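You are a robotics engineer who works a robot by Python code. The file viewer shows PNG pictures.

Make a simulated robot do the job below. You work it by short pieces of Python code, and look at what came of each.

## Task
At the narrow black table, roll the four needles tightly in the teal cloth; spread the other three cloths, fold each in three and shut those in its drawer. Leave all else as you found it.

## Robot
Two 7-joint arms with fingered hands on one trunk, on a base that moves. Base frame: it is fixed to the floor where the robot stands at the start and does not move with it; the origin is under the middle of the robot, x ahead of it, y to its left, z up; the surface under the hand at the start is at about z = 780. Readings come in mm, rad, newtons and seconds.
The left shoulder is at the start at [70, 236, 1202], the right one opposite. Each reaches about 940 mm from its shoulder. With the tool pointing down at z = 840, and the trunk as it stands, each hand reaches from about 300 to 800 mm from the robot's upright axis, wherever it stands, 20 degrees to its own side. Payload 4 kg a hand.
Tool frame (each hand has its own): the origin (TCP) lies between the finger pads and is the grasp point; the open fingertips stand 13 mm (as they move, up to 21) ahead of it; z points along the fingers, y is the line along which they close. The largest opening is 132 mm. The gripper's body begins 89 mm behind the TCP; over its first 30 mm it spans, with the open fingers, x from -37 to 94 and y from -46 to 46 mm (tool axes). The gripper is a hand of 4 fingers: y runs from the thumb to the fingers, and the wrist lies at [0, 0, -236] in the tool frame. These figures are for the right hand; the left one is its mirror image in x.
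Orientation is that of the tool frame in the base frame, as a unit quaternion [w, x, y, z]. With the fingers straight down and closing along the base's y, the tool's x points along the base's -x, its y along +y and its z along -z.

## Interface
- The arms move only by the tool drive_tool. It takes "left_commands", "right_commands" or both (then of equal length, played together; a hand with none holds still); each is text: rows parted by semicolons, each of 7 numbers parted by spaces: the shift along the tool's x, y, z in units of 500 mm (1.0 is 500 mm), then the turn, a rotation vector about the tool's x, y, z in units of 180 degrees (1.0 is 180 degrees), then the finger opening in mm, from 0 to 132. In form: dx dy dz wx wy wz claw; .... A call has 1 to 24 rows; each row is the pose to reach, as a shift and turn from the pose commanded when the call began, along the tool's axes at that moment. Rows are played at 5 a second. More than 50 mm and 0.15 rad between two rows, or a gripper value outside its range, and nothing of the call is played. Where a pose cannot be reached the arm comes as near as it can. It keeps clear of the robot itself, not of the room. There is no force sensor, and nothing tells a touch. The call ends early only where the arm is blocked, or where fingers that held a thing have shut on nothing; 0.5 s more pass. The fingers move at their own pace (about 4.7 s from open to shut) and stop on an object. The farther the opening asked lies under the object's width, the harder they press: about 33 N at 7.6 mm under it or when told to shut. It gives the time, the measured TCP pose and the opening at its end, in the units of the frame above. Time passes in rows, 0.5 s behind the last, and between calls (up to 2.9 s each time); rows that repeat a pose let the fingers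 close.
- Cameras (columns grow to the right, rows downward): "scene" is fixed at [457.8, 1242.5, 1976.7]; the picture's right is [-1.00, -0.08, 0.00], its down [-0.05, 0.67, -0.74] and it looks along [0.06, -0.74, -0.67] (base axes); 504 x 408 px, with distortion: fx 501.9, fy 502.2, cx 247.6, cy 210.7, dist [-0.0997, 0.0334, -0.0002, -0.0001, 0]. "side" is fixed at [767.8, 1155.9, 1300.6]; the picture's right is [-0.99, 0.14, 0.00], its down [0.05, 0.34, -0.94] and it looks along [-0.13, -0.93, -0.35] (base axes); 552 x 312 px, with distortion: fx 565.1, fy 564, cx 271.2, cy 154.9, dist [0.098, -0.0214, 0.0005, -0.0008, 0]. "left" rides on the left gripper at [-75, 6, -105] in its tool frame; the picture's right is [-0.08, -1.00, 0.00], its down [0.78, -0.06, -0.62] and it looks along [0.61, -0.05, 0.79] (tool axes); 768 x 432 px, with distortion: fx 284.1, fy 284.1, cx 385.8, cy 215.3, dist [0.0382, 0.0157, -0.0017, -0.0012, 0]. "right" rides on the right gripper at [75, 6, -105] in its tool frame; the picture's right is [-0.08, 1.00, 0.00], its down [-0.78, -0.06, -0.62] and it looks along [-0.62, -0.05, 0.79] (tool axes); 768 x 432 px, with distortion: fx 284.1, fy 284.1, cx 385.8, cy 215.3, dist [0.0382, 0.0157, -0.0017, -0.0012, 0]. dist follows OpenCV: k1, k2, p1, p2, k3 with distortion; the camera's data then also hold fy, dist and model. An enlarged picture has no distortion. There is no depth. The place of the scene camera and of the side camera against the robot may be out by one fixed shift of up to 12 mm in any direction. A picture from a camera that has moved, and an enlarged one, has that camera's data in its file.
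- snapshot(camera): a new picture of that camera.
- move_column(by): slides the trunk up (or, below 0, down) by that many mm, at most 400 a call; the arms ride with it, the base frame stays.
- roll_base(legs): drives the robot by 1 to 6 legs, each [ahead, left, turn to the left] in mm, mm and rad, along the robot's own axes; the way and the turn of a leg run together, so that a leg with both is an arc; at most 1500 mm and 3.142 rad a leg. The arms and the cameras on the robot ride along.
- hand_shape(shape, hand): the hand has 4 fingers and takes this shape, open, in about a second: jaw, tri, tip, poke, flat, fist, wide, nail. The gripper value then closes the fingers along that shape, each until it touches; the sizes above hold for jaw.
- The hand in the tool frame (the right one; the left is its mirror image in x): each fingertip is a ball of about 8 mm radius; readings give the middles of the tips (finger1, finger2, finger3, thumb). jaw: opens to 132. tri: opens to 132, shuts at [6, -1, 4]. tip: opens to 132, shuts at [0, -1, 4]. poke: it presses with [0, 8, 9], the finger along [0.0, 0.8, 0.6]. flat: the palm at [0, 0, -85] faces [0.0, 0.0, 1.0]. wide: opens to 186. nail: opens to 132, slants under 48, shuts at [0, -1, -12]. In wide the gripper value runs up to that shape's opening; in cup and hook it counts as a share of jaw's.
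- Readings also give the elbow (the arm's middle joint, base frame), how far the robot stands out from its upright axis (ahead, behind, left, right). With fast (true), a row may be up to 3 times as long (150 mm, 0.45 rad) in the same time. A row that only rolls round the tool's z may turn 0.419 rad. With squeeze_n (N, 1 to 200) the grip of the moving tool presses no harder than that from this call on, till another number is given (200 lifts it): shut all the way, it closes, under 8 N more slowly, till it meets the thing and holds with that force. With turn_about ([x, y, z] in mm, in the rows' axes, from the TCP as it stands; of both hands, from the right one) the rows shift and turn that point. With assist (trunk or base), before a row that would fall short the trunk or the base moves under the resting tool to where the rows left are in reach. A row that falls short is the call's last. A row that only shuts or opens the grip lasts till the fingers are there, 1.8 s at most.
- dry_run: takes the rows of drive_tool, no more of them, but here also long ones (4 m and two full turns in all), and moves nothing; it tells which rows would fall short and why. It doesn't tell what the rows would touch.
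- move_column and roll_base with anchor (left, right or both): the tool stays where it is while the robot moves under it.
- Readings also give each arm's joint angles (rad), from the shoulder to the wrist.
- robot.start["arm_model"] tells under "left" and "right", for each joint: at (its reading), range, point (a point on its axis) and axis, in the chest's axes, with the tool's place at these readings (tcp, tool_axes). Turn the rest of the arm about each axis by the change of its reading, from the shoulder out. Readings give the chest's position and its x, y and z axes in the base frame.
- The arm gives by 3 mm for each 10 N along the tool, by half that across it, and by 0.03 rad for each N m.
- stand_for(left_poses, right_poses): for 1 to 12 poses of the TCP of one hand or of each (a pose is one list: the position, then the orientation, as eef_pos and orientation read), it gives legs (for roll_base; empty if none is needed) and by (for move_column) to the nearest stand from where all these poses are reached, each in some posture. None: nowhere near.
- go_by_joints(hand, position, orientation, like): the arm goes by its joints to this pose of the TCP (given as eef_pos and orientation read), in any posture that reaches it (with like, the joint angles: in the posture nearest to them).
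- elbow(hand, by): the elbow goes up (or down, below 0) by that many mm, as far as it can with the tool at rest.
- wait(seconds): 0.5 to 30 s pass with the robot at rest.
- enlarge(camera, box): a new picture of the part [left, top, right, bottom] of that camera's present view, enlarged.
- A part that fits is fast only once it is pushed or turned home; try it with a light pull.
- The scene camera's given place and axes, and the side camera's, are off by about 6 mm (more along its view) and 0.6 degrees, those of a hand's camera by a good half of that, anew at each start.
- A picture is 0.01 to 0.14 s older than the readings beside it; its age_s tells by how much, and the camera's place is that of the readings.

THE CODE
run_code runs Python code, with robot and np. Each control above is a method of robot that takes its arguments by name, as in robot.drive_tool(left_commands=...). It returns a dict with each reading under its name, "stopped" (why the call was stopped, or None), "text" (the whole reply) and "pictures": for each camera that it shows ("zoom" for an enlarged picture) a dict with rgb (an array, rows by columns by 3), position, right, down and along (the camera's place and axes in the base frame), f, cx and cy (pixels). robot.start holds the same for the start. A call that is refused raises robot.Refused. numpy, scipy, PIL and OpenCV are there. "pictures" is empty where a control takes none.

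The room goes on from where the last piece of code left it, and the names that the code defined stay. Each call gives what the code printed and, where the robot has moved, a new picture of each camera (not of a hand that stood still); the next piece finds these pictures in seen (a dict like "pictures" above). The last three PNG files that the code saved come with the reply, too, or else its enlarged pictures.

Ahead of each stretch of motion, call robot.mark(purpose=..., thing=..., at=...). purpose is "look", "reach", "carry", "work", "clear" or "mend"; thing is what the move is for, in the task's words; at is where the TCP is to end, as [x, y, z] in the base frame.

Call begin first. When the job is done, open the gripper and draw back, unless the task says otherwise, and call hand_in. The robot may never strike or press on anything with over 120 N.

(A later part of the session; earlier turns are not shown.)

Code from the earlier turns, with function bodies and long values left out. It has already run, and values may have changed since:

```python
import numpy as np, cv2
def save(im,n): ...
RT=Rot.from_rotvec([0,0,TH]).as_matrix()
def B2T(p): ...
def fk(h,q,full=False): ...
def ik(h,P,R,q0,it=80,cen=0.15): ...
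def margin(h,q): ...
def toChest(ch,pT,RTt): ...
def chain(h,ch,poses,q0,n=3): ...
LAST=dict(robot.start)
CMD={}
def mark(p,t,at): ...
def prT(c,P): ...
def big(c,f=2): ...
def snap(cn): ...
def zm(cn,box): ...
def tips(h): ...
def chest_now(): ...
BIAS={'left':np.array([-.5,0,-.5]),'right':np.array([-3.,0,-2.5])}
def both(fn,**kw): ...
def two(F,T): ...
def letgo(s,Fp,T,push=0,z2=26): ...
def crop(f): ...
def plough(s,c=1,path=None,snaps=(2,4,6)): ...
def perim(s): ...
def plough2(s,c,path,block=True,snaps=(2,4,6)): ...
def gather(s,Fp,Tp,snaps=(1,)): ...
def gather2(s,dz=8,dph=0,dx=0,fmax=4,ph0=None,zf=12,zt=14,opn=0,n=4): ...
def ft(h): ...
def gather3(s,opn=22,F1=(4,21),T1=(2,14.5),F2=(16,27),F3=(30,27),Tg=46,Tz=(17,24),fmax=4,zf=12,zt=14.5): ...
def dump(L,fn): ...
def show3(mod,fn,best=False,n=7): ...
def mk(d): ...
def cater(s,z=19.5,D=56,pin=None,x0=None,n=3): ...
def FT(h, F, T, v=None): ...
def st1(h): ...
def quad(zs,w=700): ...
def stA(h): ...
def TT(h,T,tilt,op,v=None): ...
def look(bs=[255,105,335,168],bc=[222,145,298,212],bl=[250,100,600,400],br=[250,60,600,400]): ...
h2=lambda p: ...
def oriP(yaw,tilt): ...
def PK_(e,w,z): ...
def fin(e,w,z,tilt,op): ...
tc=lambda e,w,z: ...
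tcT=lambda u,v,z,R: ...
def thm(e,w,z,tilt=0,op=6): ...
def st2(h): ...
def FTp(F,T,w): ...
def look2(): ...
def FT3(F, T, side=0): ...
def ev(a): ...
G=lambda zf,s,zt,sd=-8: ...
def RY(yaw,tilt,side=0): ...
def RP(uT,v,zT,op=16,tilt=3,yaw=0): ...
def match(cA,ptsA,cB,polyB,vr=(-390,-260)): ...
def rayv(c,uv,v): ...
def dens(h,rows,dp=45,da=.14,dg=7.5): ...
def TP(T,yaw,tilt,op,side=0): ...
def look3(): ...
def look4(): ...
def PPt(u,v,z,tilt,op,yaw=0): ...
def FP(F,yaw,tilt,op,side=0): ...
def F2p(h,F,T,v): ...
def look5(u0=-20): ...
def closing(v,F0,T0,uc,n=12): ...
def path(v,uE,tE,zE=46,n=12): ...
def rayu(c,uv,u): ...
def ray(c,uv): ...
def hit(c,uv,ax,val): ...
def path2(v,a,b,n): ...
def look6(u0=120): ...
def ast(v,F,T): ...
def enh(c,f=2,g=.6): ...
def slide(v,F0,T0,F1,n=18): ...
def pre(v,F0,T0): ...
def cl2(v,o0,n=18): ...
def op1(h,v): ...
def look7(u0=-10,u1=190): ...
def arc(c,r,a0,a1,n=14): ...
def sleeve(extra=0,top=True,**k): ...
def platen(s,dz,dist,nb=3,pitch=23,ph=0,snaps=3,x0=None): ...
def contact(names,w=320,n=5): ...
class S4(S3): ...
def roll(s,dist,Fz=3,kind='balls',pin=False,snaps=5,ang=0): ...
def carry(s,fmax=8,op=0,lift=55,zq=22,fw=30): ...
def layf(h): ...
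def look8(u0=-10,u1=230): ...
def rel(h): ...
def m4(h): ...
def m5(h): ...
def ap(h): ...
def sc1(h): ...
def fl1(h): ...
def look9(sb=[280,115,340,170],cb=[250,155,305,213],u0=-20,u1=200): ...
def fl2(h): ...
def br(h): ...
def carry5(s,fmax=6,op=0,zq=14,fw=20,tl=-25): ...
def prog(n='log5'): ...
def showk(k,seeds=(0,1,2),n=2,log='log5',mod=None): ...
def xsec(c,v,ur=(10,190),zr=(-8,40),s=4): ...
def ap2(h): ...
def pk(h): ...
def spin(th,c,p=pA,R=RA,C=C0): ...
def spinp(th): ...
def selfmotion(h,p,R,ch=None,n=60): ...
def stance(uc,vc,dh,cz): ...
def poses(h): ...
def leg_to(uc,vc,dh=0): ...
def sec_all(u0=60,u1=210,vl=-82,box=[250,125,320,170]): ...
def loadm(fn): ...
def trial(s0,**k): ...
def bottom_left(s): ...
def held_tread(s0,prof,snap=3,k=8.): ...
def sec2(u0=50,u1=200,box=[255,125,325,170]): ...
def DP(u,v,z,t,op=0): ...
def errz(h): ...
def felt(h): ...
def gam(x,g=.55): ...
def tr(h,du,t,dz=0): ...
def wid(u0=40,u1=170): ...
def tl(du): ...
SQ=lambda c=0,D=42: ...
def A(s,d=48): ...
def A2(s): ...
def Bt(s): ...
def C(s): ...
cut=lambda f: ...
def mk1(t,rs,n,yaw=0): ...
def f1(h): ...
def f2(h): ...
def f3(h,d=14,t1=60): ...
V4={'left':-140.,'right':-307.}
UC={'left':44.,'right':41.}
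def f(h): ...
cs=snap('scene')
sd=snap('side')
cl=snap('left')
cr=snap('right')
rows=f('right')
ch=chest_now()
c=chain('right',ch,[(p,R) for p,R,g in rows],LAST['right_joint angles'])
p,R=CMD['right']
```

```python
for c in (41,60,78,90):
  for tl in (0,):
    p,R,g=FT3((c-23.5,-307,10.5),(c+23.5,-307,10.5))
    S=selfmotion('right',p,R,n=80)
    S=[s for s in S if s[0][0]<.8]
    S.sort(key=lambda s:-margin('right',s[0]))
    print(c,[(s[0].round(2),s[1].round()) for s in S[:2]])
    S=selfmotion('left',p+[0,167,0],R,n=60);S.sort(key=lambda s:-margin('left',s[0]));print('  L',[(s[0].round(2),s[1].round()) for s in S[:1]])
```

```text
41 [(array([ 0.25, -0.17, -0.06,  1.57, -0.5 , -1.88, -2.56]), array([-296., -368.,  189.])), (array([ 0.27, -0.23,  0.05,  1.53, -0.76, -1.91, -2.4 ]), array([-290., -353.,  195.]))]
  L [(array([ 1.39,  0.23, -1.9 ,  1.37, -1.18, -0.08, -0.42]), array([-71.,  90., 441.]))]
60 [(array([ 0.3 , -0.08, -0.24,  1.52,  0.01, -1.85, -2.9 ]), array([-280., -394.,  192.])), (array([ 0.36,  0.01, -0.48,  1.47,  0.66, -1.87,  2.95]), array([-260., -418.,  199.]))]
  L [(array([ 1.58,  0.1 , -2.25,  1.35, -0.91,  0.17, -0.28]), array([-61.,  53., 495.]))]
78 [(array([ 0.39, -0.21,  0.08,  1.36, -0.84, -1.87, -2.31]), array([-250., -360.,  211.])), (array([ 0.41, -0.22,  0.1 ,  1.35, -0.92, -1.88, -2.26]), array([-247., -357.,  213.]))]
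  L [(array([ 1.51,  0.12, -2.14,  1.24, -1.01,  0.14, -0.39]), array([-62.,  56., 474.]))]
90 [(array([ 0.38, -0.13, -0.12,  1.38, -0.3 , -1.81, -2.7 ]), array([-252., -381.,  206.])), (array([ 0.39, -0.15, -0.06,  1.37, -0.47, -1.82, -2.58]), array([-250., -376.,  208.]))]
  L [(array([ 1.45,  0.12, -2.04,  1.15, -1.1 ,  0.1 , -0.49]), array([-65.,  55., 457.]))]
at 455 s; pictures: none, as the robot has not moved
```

```python
mark('reach','teal cloth roll',[42,-140,15])
r=both(f,squeeze_n=8)
for h in('left','right'):print(h,tips(h).round(1))
sec2(-10,140,[265,125,335,170])
```

```text
left t=459.0 [  42.9 -139.1   15.1] {'tilt': -0.4, 'side': -0.3, 'yaw': 179.9} open 69.9 err [-0.2  0.9  0.1] q [ 1.36  0.24 -1.86  1.36 -1.2  -0.12 -0.44]
right t=459.0 [  40.1 -306.2   17.3] {'tilt': -0.4, 'side': 0.1, 'yaw': -179.9} open 68.6 err [0.1 0.8 2.3] q [ 0.24 -0.1  -0.19  1.6  -0.18 -1.86 -2.76]
left [[  -0.  -115.9   10.2]
 [   0.1 -138.6   10.1]
 [  -0.4 -162.5   11.2]
 [  87.8 -139.9   11. ]]
right [[  -1.8 -330.1   11.1]
 [  -2.2 -306.3   12.4]
 [  -2.  -283.3   12.4]
 [  85.  -306.4   13.9]]
at 459 s; pictures: scene, right, left, side, x.png, z.png
```

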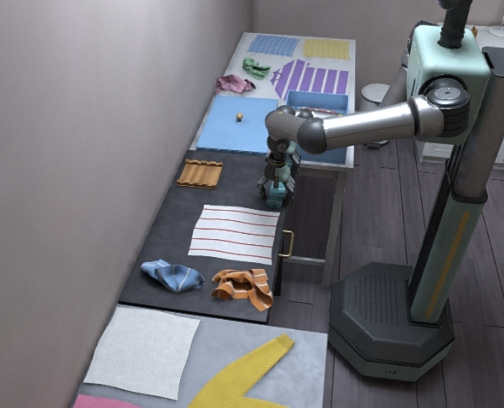

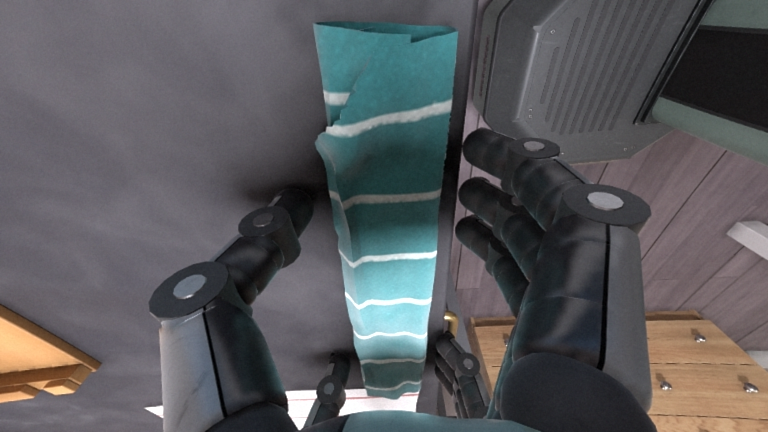

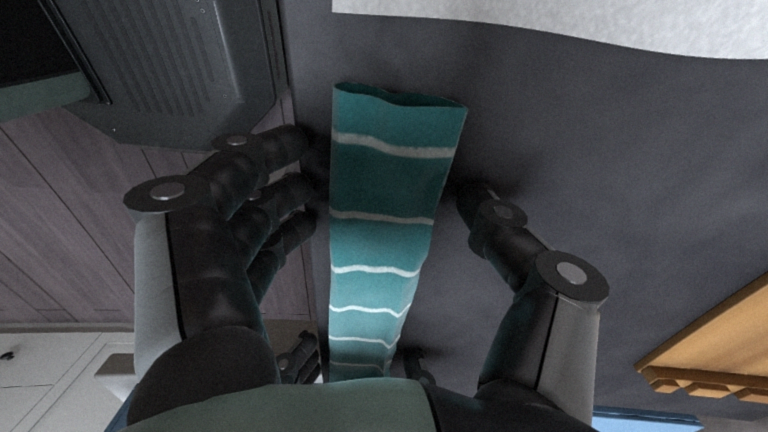

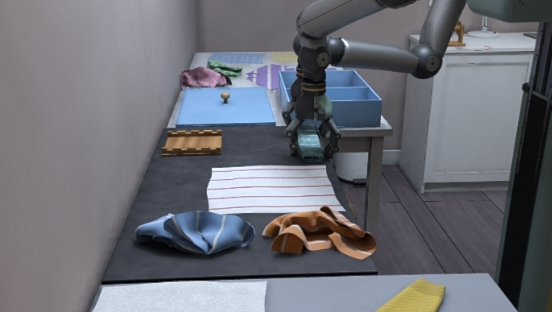

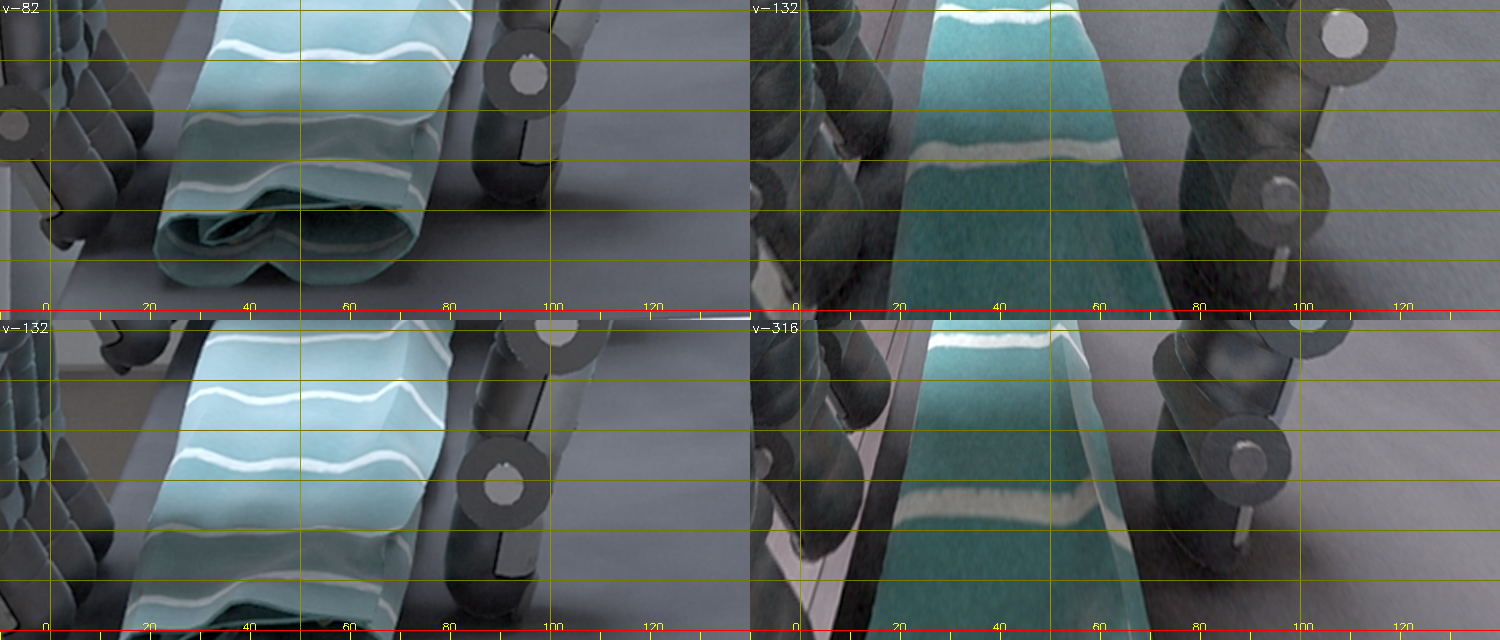

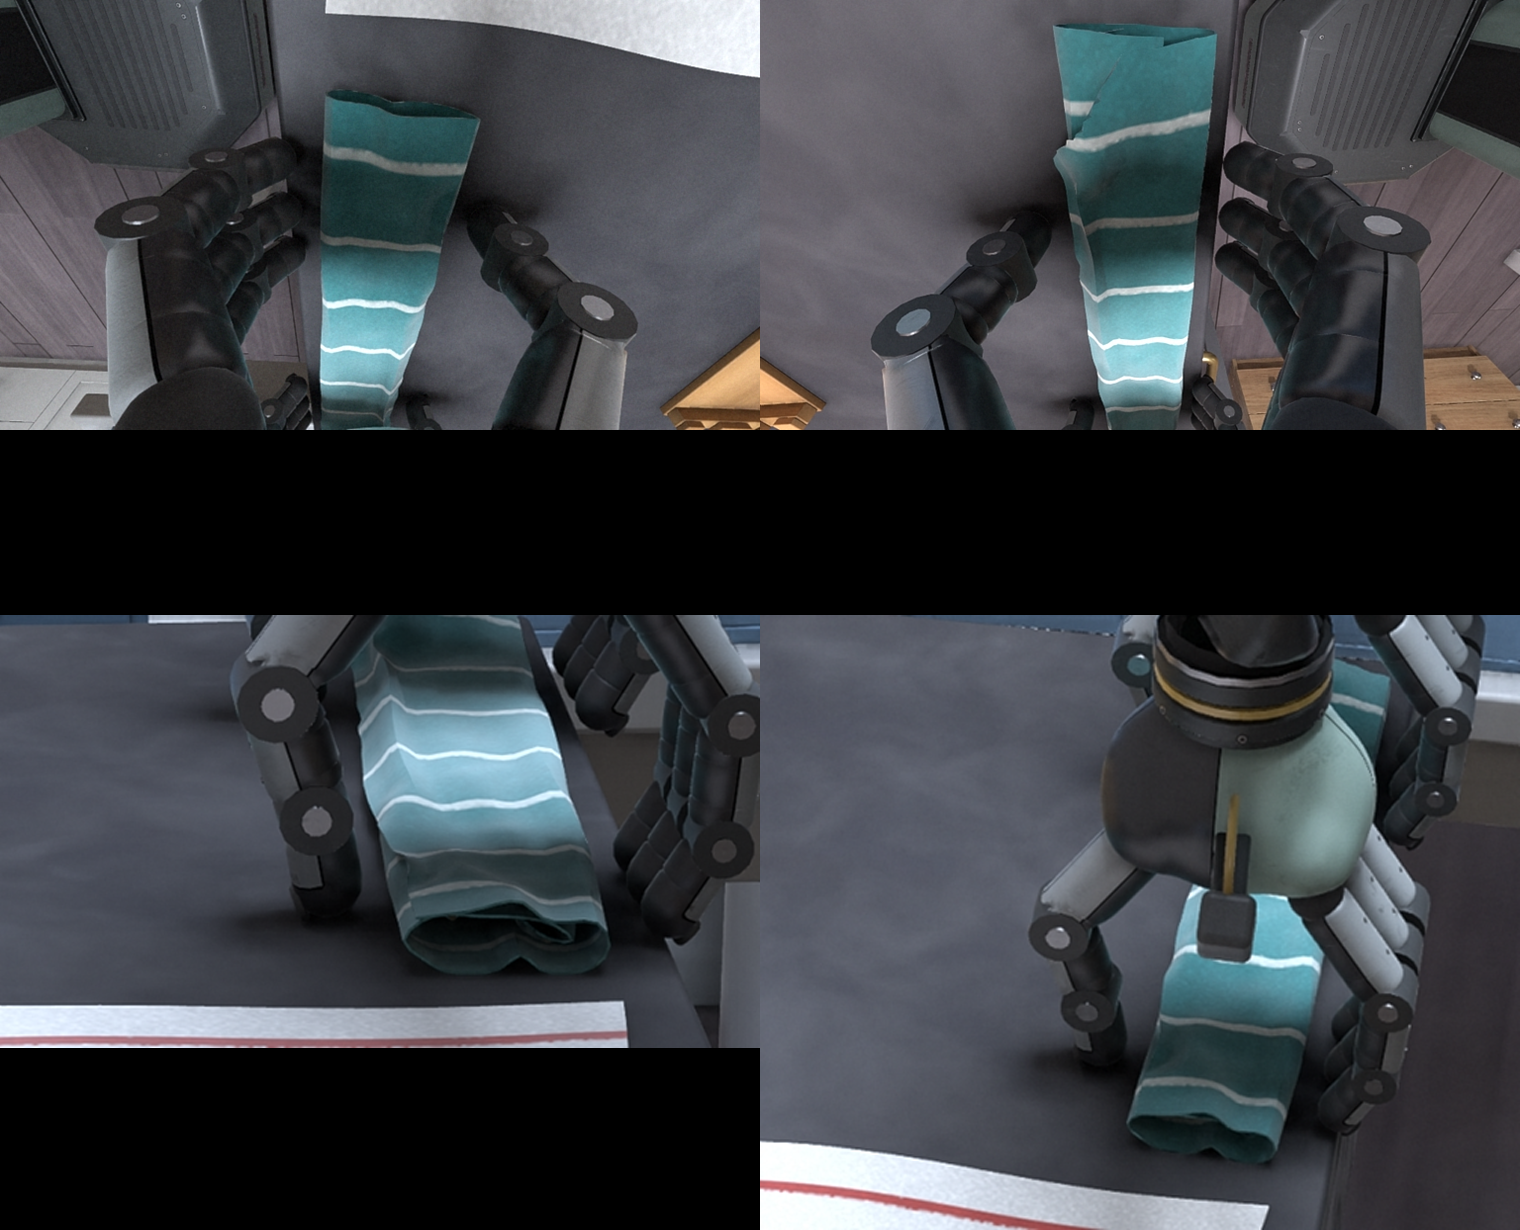

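```python
zs=zm('side',[280,128,335,170]);im=enh(zs,2,.6).copy()
for h in('left','right'):
    for t in tips(h):
        q=prT(zs,t)[0]*2+.5;r_=np.linalg.norm(prT(zs,t+[0,0,9.5])[0]*2+.5-q)
        cv2.circle(im,(int(q[0]),int(q[1])),int(r_),(255,255,0) if h=='left' else (255,0,0),1)
save(im,'a.png');print(BIAS)
```

```text
{'left': array([-0.5,  0. , -0.5]), 'right': array([-3. ,  0. , -2.5])}
at 459 s; pictures: a.png
```

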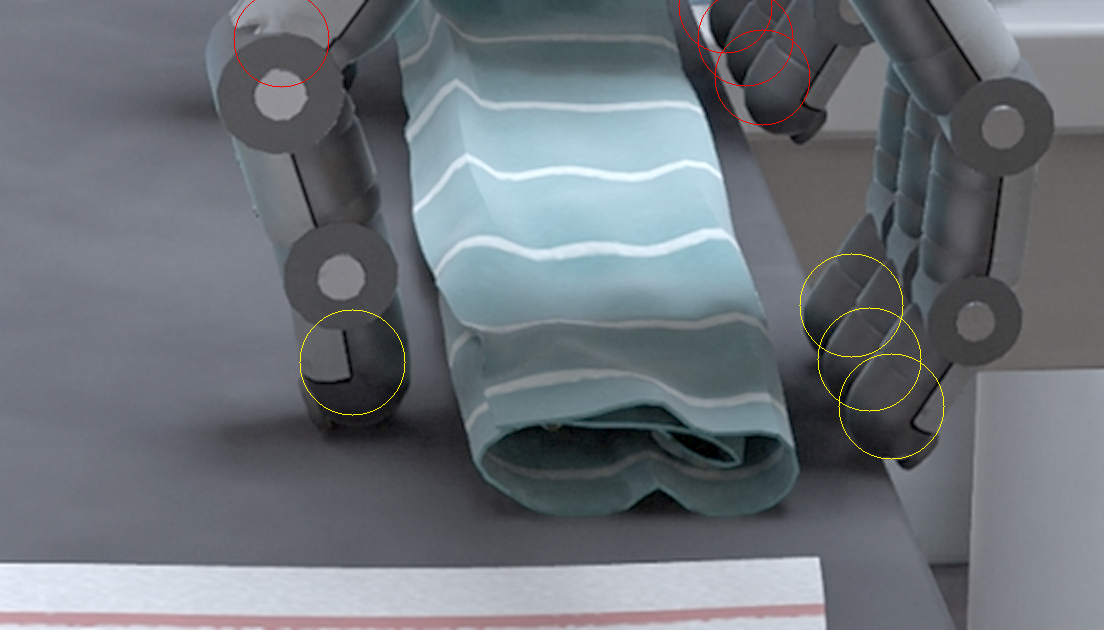

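```python
def f(h):
    v=V4[h];c=UC[h];rows=[]
    Fs=np.linspace(c-44,57,13)[1:];Ds=np.r_[np.linspace(88,47,10)[1:],47,47,47]
    for Fu,D in zip(Fs,Ds): rows.append(FT3((Fu,v,11),(Fu+D,v,11)))
    return rows
print([(r[0].round(),round(r[2])) for r in f('left')])
mark('work','teal cloth roll',[80,-140,15])
r=both(f,squeeze_n=8)
for h in('left','right'):print(h,tips(h).round(1))
sec2(10,160,[265,125,335,170])
```

```text
[(array([  46., -140.,   16.]), 65), (array([  48., -140.,   16.]), 61), (array([  50., -140.,   16.]), 56), (array([  53., -140.,   16.]), 52), (array([  55., -140.,   16.]), 47), (array([  58., -140.,   16.]), 43), (array([  60., -140.,   16.]), 38), (array([  63., -140.,   16.]), 34), (array([  65., -140.,   16.]), 29), (array([  70., -140.,   16.]), 29), (array([  75., -140.,   16.]), 29), (array([  80., -140.,   16.]), 29)]
left t=461.8 [  79.6 -139.5   15.8] {'tilt': -1.0, 'side': -0.2, 'yaw': 179.7} open 25.9 err [0.1 0.5 0.3] q [ 1.37  0.18 -1.87  1.18 -1.19 -0.04 -0.55]
right t=461.8 [  78.9 -307.1   16.7] {'tilt': -1.1, 'side': -0.0, 'yaw': -179.9} open 28.1 err [-0.7 -0.1  1.2] q [ 0.36 -0.12 -0.16  1.44 -0.19 -1.83 -2.77]
left [[  60.3 -116.1   12. ]
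 [  59.9 -139.3   12. ]
 [  58.6 -162.3   11.2]
 [  98.2 -139.8   13.4]]
right [[  58.1 -330.3   12.7]
 [  55.6 -306.9   12.3]
 [  56.4 -284.6   11.3]
 [  98.  -306.8   14.3]]
at 462 s; pictures: scene, right, left, side, x.png, z.png
```

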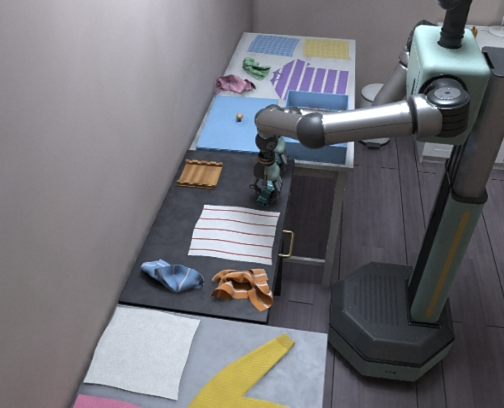

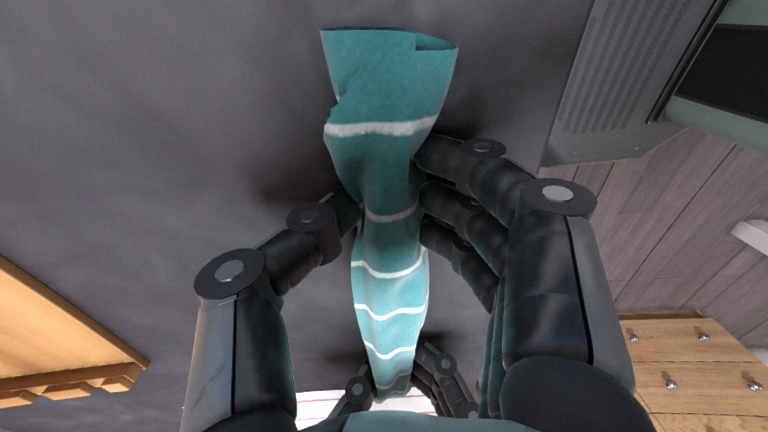

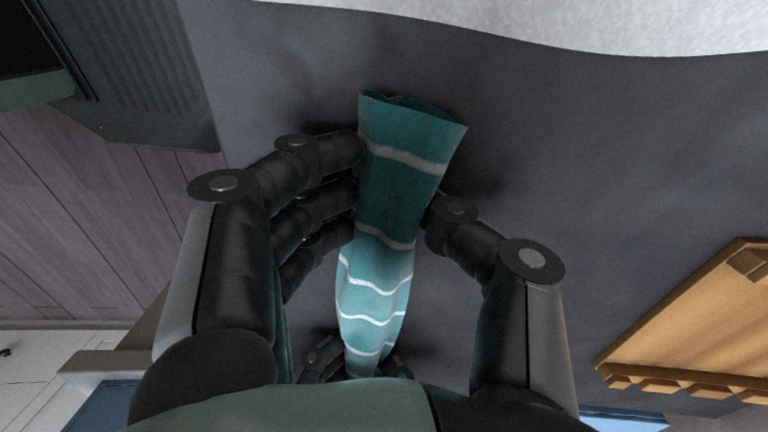

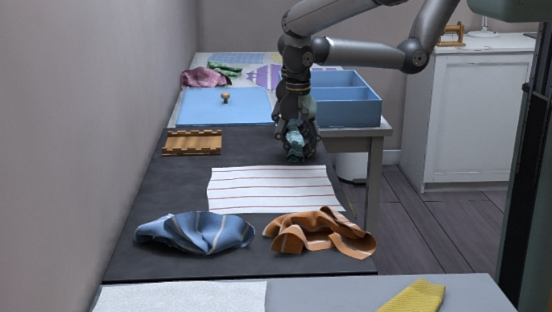

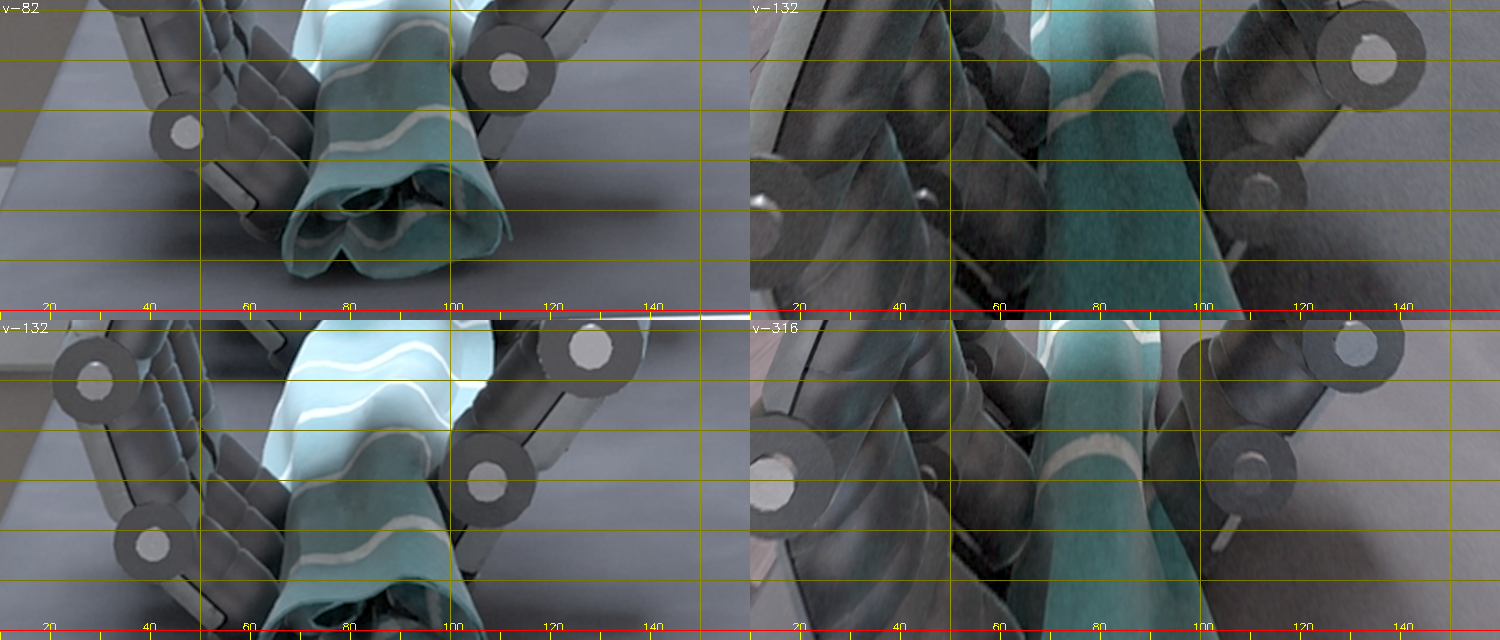

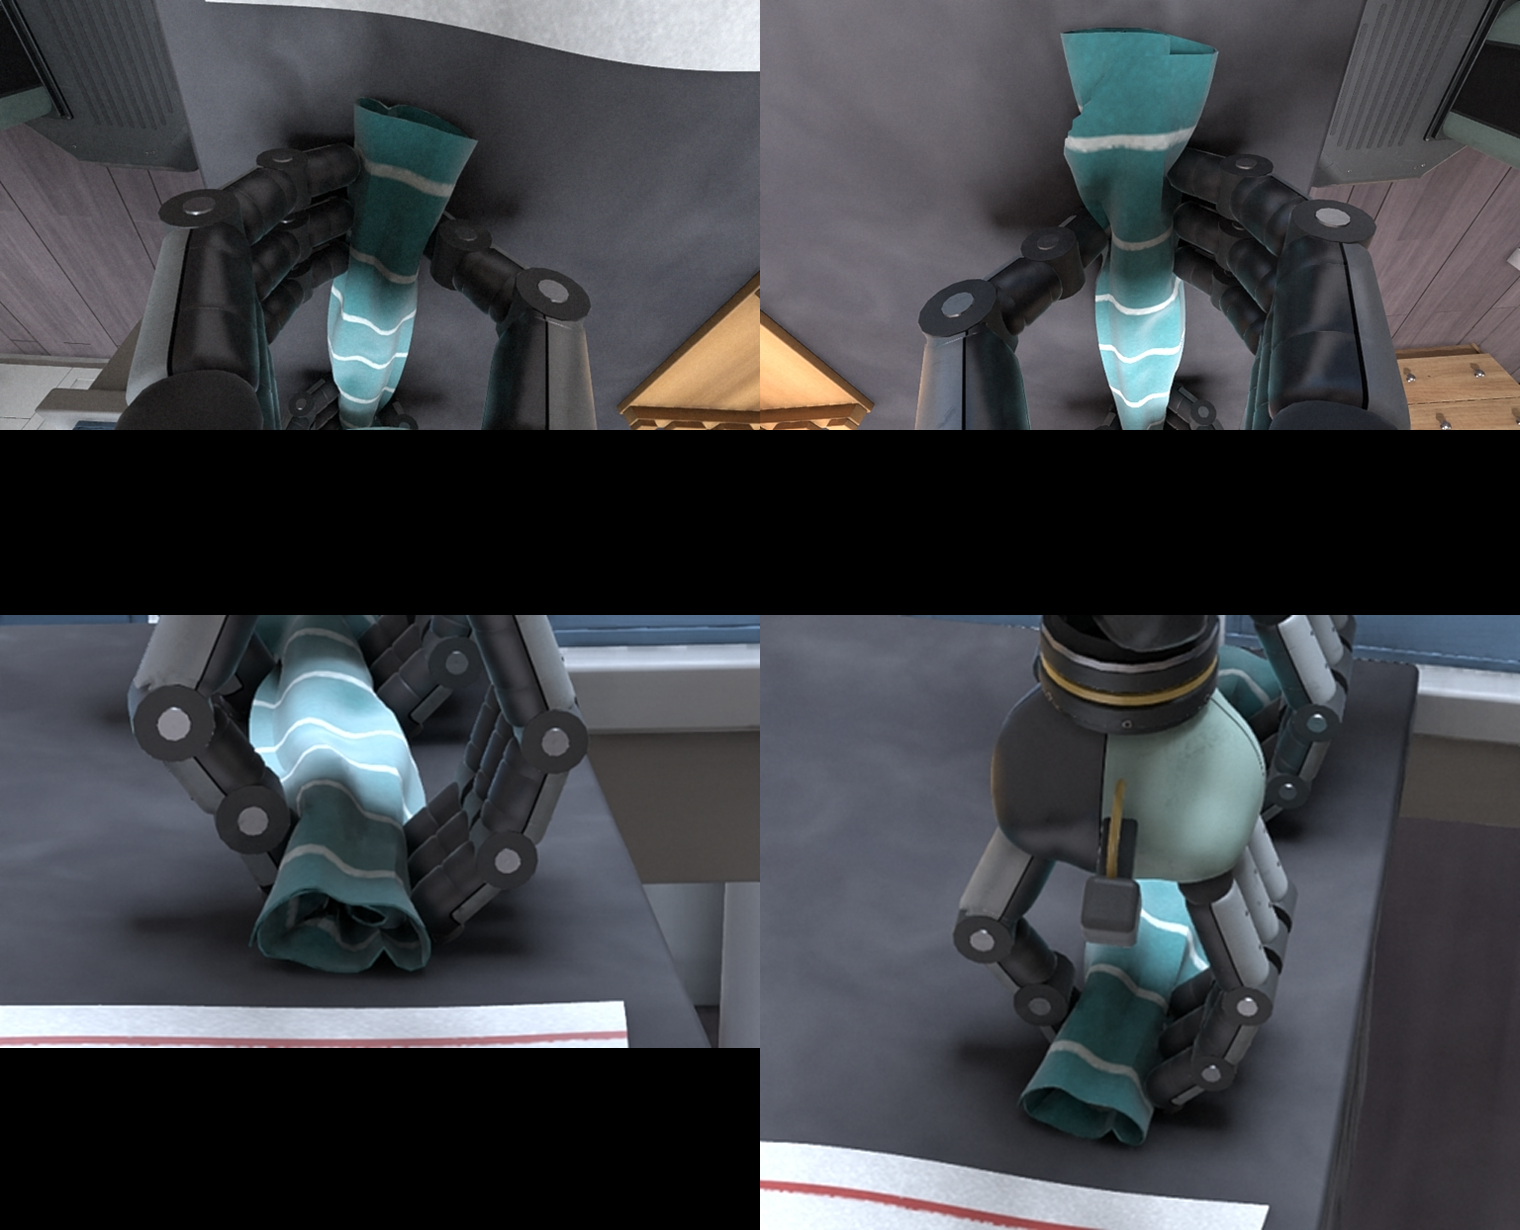

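```python
def f(h):
    v=V4[h];rows=[]
    for D,z in zip([54,60,66,72,78,80,80],[11,11,11.5,12,12,12,12]): rows.append(FT3((80.5-D/2,v,z),(80.5+D/2,v,z)))
    return rows
mark('clear','teal cloth roll',[80,-140,16])
r=both(f,squeeze_n=8)
for h in('left','right'):print(h,tips(h).round(1))
sec2(10,160,[265,125,335,170]);wid(20,150)
```

```text
left t=465.3 [  79.6 -139.5   15.8] {'tilt': -1.0, 'side': -0.1, 'yaw': 179.7} open 61.3 err [ 0.1  0.5 -0.7] q [ 1.37  0.18 -1.87  1.18 -1.19 -0.04 -0.55]
right t=465.3 [  80.4 -306.5   17.6] {'tilt': -0.4, 'side': 0.1, 'yaw': -179.8} open 60.5 err [0.8 0.5 1.1] q [ 0.35 -0.11 -0.16  1.44 -0.19 -1.82 -2.77]
left [[  41.2 -116.    10.5]
 [  41.  -139.8    9.9]
 [  41.4 -161.8   10.5]
 [ 120.2 -139.5   11.1]]
right [[  42.6 -329.5   12.9]
 [  41.1 -306.4   12.9]
 [  41.9 -283.3   12.9]
 [ 119.5 -306.3   12.5]]
at 465 s; pictures: scene, right, left, side, x.png, z.png, pair.png
```

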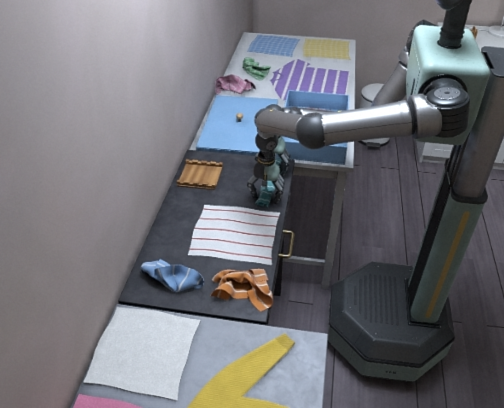

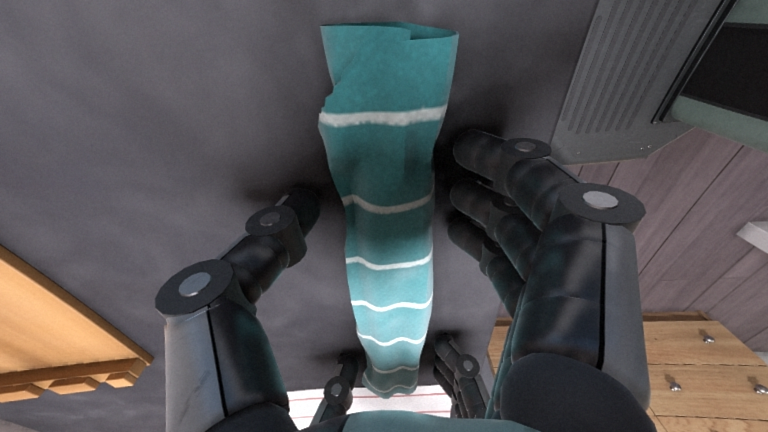

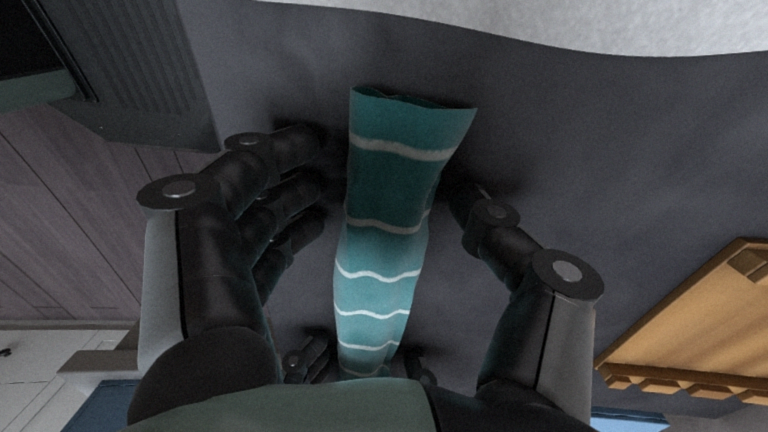

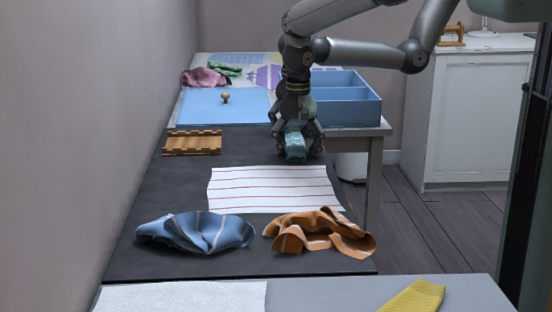

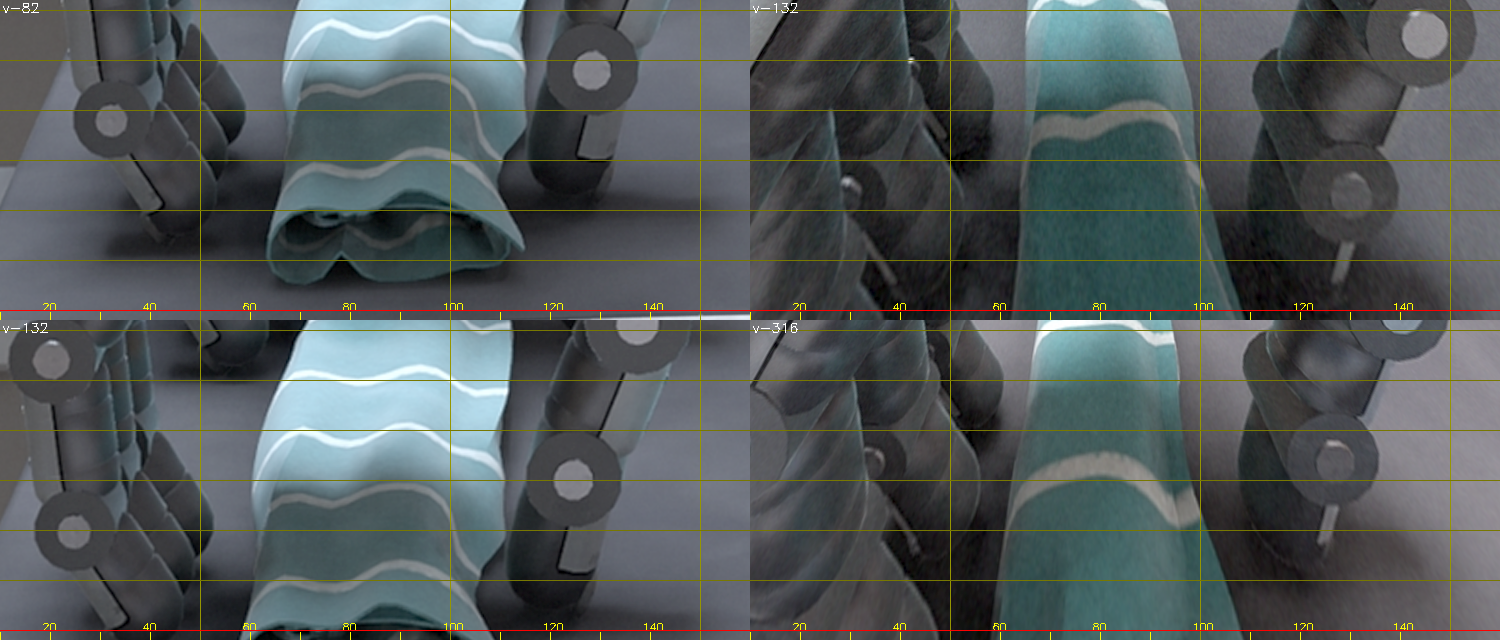

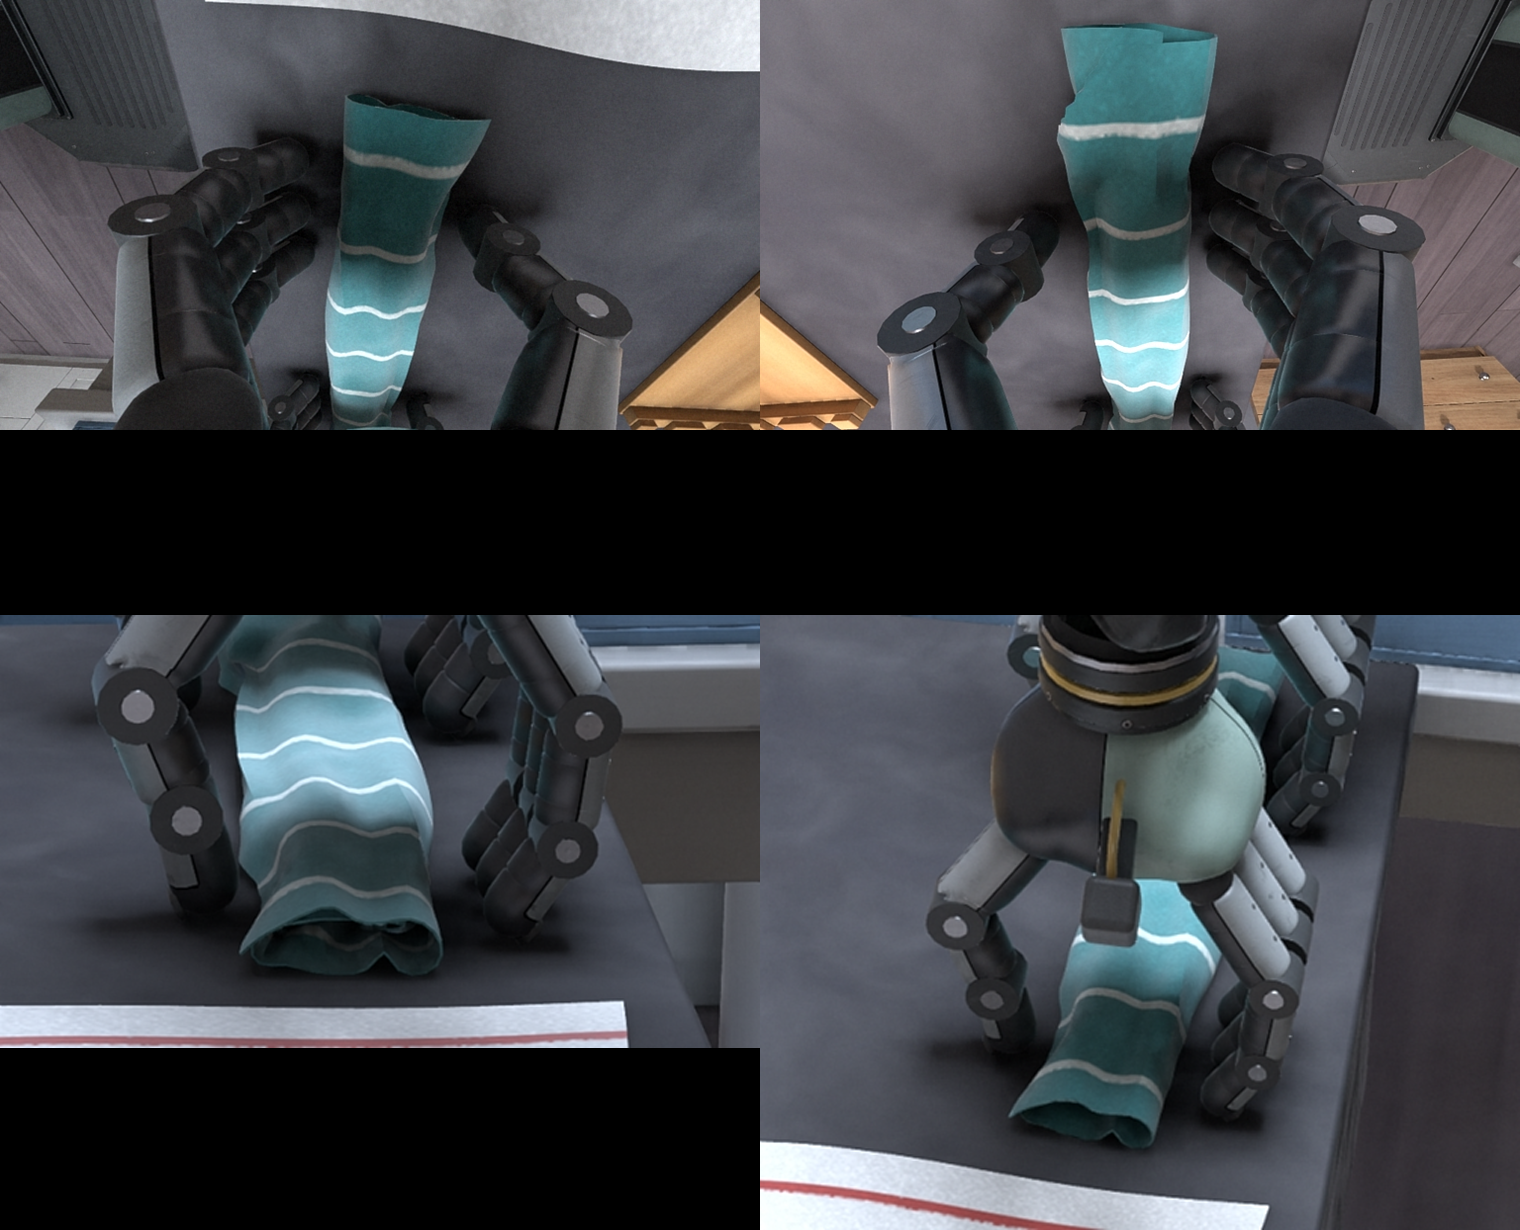

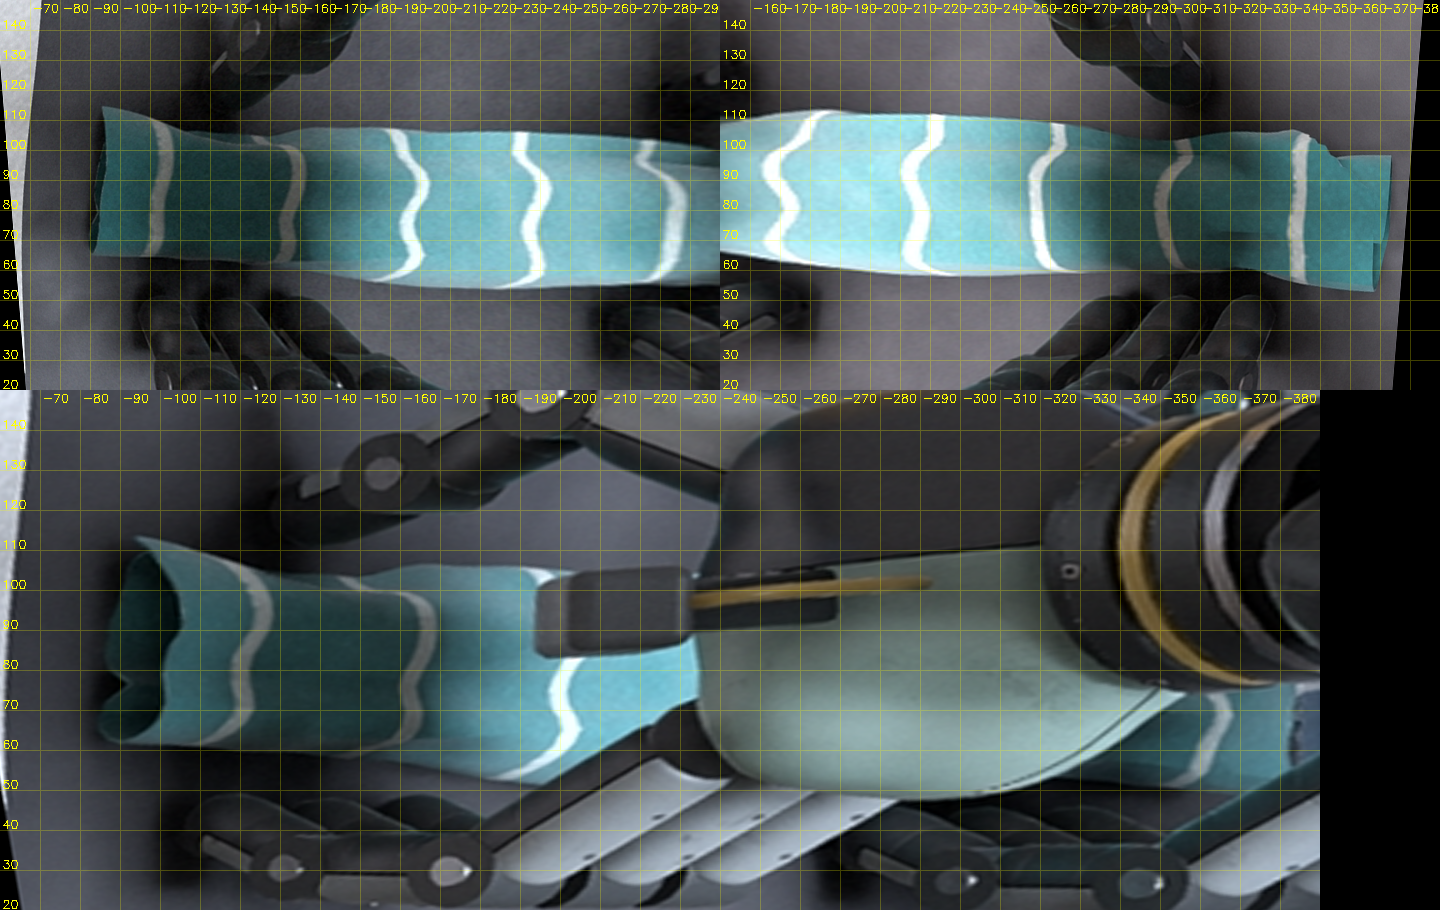

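```python
ch=chest_now()
def solve(h,p,R,q0):
    P,RR=toChest(ch,np.array(p,float),R);return ik(h,P,RR,q0,it=120)
def jpath(h,q0,q1,n=11):
    for s in np.linspace(0,1,n):
        q=q0+(q1-q0)*s;P,RR,pts,_=fk(h,q,True);p=B2T(ch[0]+ch[1]@P);R=RT.T@ch[1]@RR
        print(round(s,1),p.round(),'z',R[:,2].round(2),'wr',B2T(ch[0]+ch[1]@pts[5]).round(),'el',B2T(ch[0]+ch[1]@pts[3]).round())
for p1,t1 in (((20,-370,150),25),((0,-370,150),45)):
    q0,e,e2=solve('right',p1,RY(0,t1),LAST['right_joint angles'])
    q1,e_,e2_=solve('right',(10,-370,150),RY(0,5),[1.36,0.3,-1.83,1.28,-1.22,-0.09,-0.58])
    print(q0.round(2),e,q1.round(2),e_);jpath('right',q0,q1)
```

```text
[ 0.01 -0.13 -0.01  2.23 -0.49 -1.83 -2.72] 0.06929642590703369 [ 1.75  0.65 -1.97  1.97 -1.22 -0.06 -0.28] 0.007528875869042575
0.0 [  20. -370.  150.] z [ 0.42 -0.   -0.91] wr [ -80. -370.  364.] el [-373. -383.  169.]
0.1 [  90. -288.  239.] z [ 0.68  0.11 -0.73] wr [ -70. -313.  411.] el [-315. -404.  178.]
0.2 [ 113. -197.  316.] z [ 0.8   0.27 -0.54] wr [ -75. -262.  443.] el [-260. -425.  198.]
0.3 [  99. -112.  362.] z [ 0.79  0.46 -0.4 ] wr [ -89. -220.  457.] el [-210. -447.  227.]
0.4 [ 65. -48. 368.] z [ 0.7   0.61 -0.36] wr [-102. -193.  453.] el [-168. -470.  264.]
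0.5 [ 30. -16. 336.] z [ 0.58  0.7  -0.43] wr [-107. -181.  437.] el [-134. -493.  308.]
0.6 [  7. -25. 281.] z [ 0.46  0.69 -0.56] wr [-101. -188.  414.] el [-110. -517.  357.]
0.7 [  1. -73. 222.] z [ 0.36  0.58 -0.73] wr [ -84. -212.  394.] el [ -97. -542.  408.]
0.8 [   7. -155.  174.] z [ 0.28  0.41 -0.87] wr [ -60. -252.  380.] el [ -94. -567.  459.]
0.9 [  13. -259.  150.] z [ 0.2   0.2  -0.96] wr [ -33. -306.  377.] el [-101. -592.  508.]
1.0 [  10. -370.  150.] z [ 0.09  0.   -1.  ] wr [ -11. -370.  385.] el [-119. -617.  553.]
[ 0.09  0.73 -0.52  2.38 -0.7  -1.38 -1.59] 0.037513843077298686 [ 1.75  0.65 -1.97  1.97 -1.22 -0.06 -0.28] 0.007528875869042575
0.0 [  -0. -370.  150.] z [ 0.71 -0.   -0.71] wr [-167. -370.  317.] el [-360. -648.  247.]
0.1 [  13. -309.  159.] z [ 0.71  0.17 -0.68] wr [-155. -349.  321.] el [-318. -643.  254.]
0.2 [  16. -257.  165.] z [ 0.67  0.31 -0.67] wr [-143. -330.  324.] el [-277. -639.  268.]
0.3 [  10. -218.  166.] z [ 0.6   0.42 -0.68] wr [-132. -316.  327.] el [-240. -635.  289.]
0.4 [   1. -193.  161.] z [ 0.51  0.48 -0.71] wr [-121. -306.  329.] el [-206. -631.  315.]
0.5 [  -8. -185.  151.] z [ 0.42  0.49 -0.76] wr [-108. -302.  332.] el [-176. -627.  347.]
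0.6 [ -14. -195.  140.] z [ 0.33  0.46 -0.83] wr [ -92. -303.  335.] el [-152. -624.  383.]
0.7 [ -14. -221.  130.] z [ 0.25  0.38 -0.89] wr [ -75. -311.  340.] el [-134. -622.  423.]
0.8 [  -9. -261.  126.] z [ 0.19  0.27 -0.94] wr [ -54. -324.  350.] el [-122. -620.  465.]
0.9 [  -0. -312.  132.] z [ 0.14  0.14 -0.98] wr [ -33. -344.  364.] el [-117. -618.  509.]
1.0 [  10. -370.  150.] z [ 0.09  0.   -1.  ] wr [ -11. -370.  385.] el [-119. -617.  553.]
at 465 s; pictures: none, as the robot has not moved
```

```python
def swivel(h,p,R,q0,ch=None,step=.03,n=150):
    ch=ch or chest_now();P,RR=toChest(ch,np.array(p,float),R);q,e,e2=ik(h,P,RR,q0,it=80,cen=0);out=[]
    prev=None
    for i in range(n):
        pp,rr,pts,axs=fk(h,q,True);J=np.r_[np.cross(axs,pp-pts).T/300,axs.T];nv=np.linalg.svd(J)[2][-1]
        if prev is None:
            z0=pts[3][2];z1=fk(h,q+nv*.01,True)[2][3][2];nv*=np.sign(z1-z0)
        elif nv@prev<0:nv=-nv
        prev=nv;q=q+nv*step
        for k in range(3):
            pp,rr,pts,axs=fk(h,q,True);e=np.r_[(P-pp)/300,cv2.Rodrigues(RR@rr.T)[0].ravel()];J=np.r_[np.cross(axs,pp-pts).T/300,axs.T];q=q+np.linalg.pinv(J)@e
        el=B2T(ch[0]+ch[1]@pts[3]);out.append((q.copy(),el,margin(h,q)))
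        if el[2]>450:break
    return out
for p1 in ((30,-330,110),(0,-300,110),(60,-350,110)):
  for t,sd_ in((20,0),(30,0),(40,0),(50,0),(20,15),(20,25),(30,15),(30,25),(10,30),(20,-15)):
    o=swivel('right',p1,RY(0,t,sd_),LAST['right_joint angles'],n=250)
    print(p1,t,sd_,'minmargin',round(min(a[2] for a in o),2),o[-1][0].round(2),o[-1][1].round())
```

```text
(30, -330, 110) 20 0 minmargin -0.94 [ 1.45  0.34 -2.33  1.83  2.4  -2.51 -3.34] [ -80. -525.  452.]
(30, -330, 110) 30 0 minmargin -1.01 [ 1.46  0.29 -2.46  1.94  2.48 -2.22 -3.23] [ -76. -510.  450.]
(30, -330, 110) 40 0 minmargin -2.01 [ 0.84 -1.37  1.39  2.19  0.46 -0.78 -5.01] [-331.  -94.  451.]
(30, -330, 110) 50 0 minmargin 0.3 [ 1.42  0.58 -2.07  2.17 -1.04 -1.3  -0.13] [-109. -595.  452.]
(30, -330, 110) 20 15 minmargin -0.85 [ 1.42 -0.74  2.31  1.87 -2.32 -2.38 -2.58] [-144. -211.  450.]
(30, -330, 110) 20 25 minmargin -0.66 [ 1.44 -0.66  2.4   1.88 -2.13 -2.3  -2.78] [-128. -232.  452.]
(30, -330, 110) 30 15 minmargin -1.06 [ 1.44 -0.7   2.46  1.96 -2.53 -2.14 -2.57] [-136. -220.  452.]
(30, -330, 110) 30 25 minmargin -0.79 [ 1.44 -0.64  2.53  1.98 -2.26 -2.06 -2.82] [-125. -236.  450.]
(30, -330, 110) 10 30 minmargin -0.53 [ 1.44 -0.6   2.35  1.73 -1.96 -2.54 -2.79] [-115. -251.  452.]
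(30, -330, 110) 20 -15 minmargin -0.64 [ 1.46  0.23 -2.36  1.77  2.11 -2.52 -3.17] [ -71. -488.  453.]
(0, -300, 110) 20 0 minmargin -0.88 [ 1.45  0.28 -2.36  1.92  2.34 -2.43 -3.17] [ -74. -502.  451.]
(0, -300, 110) 30 0 minmargin -0.91 [ 1.46  0.21 -2.5   2.03  2.37 -2.15 -3.02] [ -71. -483.  450.]
(0, -300, 110) 40 0 minmargin -0.87 [ 1.48  0.09 -2.7   2.09  2.34 -1.91 -2.75] [ -67. -448.  451.]
(0, -300, 110) 50 0 minmargin -0.46 [ 1.48  0.08 -2.84  2.13  1.93 -1.68 -2.23] [ -67. -446.  451.]
(0, -300, 110) 20 15 minmargin -0.89 [ 1.41 -0.85  2.33  1.98 -2.35 -2.29 -2.53] [-170. -182.  451.]
(0, -300, 110) 20 25 minmargin -0.66 [ 1.43 -0.78  2.42  2.   -2.13 -2.2  -2.76] [-153. -200.  451.]
(0, -300, 110) 30 15 minmargin -1.14 [ 1.43 -0.8   2.48  2.06 -2.61 -2.06 -2.47] [-159. -193.  451.]
(0, -300, 110) 30 25 minmargin -0.85 [ 1.45 -0.72  2.59  2.08 -2.32 -1.95 -2.78] [-143. -211.  452.]
(0, -300, 110) 10 30 minmargin -0.5 [ 1.43 -0.72  2.36  1.87 -1.94 -2.43 -2.81] [-140. -215.  452.]
(0, -300, 110) 20 -15 minmargin -0.57 [ 1.46  0.17 -2.37  1.85  2.04 -2.5  -3.02] [ -68. -465.  452.]
(60, -350, 110) 20 0 minmargin -1.09 [ 1.41 -0.75  2.22  1.68 -2.56 -2.68 -2.39] [-145. -210.  450.]
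(60, -350, 110) 30 0 minmargin -1.08 [ 1.45  0.34 -2.41  1.82  2.55 -2.33 -3.39] [ -80. -524.  451.]
(60, -350, 110) 40 0 minmargin 0.29 [ 1.38  0.72 -1.87  2.1  -1.   -1.   -0.41] [-136. -636.  452.]
(60, -350, 110) 50 0 minmargin 0.36 [ 1.39  0.76 -2.08  2.15 -0.44 -1.23 -0.79] [-146. -648.  451.]
(60, -350, 110) 20 15 minmargin -0.86 [ 1.44 -0.65  2.31  1.74 -2.33 -2.48 -2.58] [-123. -238.  452.]
(60, -350, 110) 20 25 minmargin -0.68 [ 1.44 -0.57  2.38  1.74 -2.15 -2.41 -2.74] [-110. -259.  451.]
(60, -350, 110) 30 15 minmargin -1.03 [ 1.44 -0.63  2.43  1.85 -2.5  -2.24 -2.59] [-121. -241.  450.]
(60, -350, 110) 30 25 minmargin -0.81 [ 1.45 -0.56  2.5   1.85 -2.27 -2.17 -2.79] [-109. -262.  451.]
(60, -350, 110) 10 30 minmargin -0.63 [ 1.44 -0.5   2.35  1.58 -2.   -2.63 -2.73] [ -99. -281.  450.]
(60, -350, 110) 20 -15 minmargin -0.7 [ 1.46  0.26 -2.35  1.66  2.17 -2.58 -3.32] [ -73. -497.  453.]
at 465 s; pictures: none, as the robot has not moved
```

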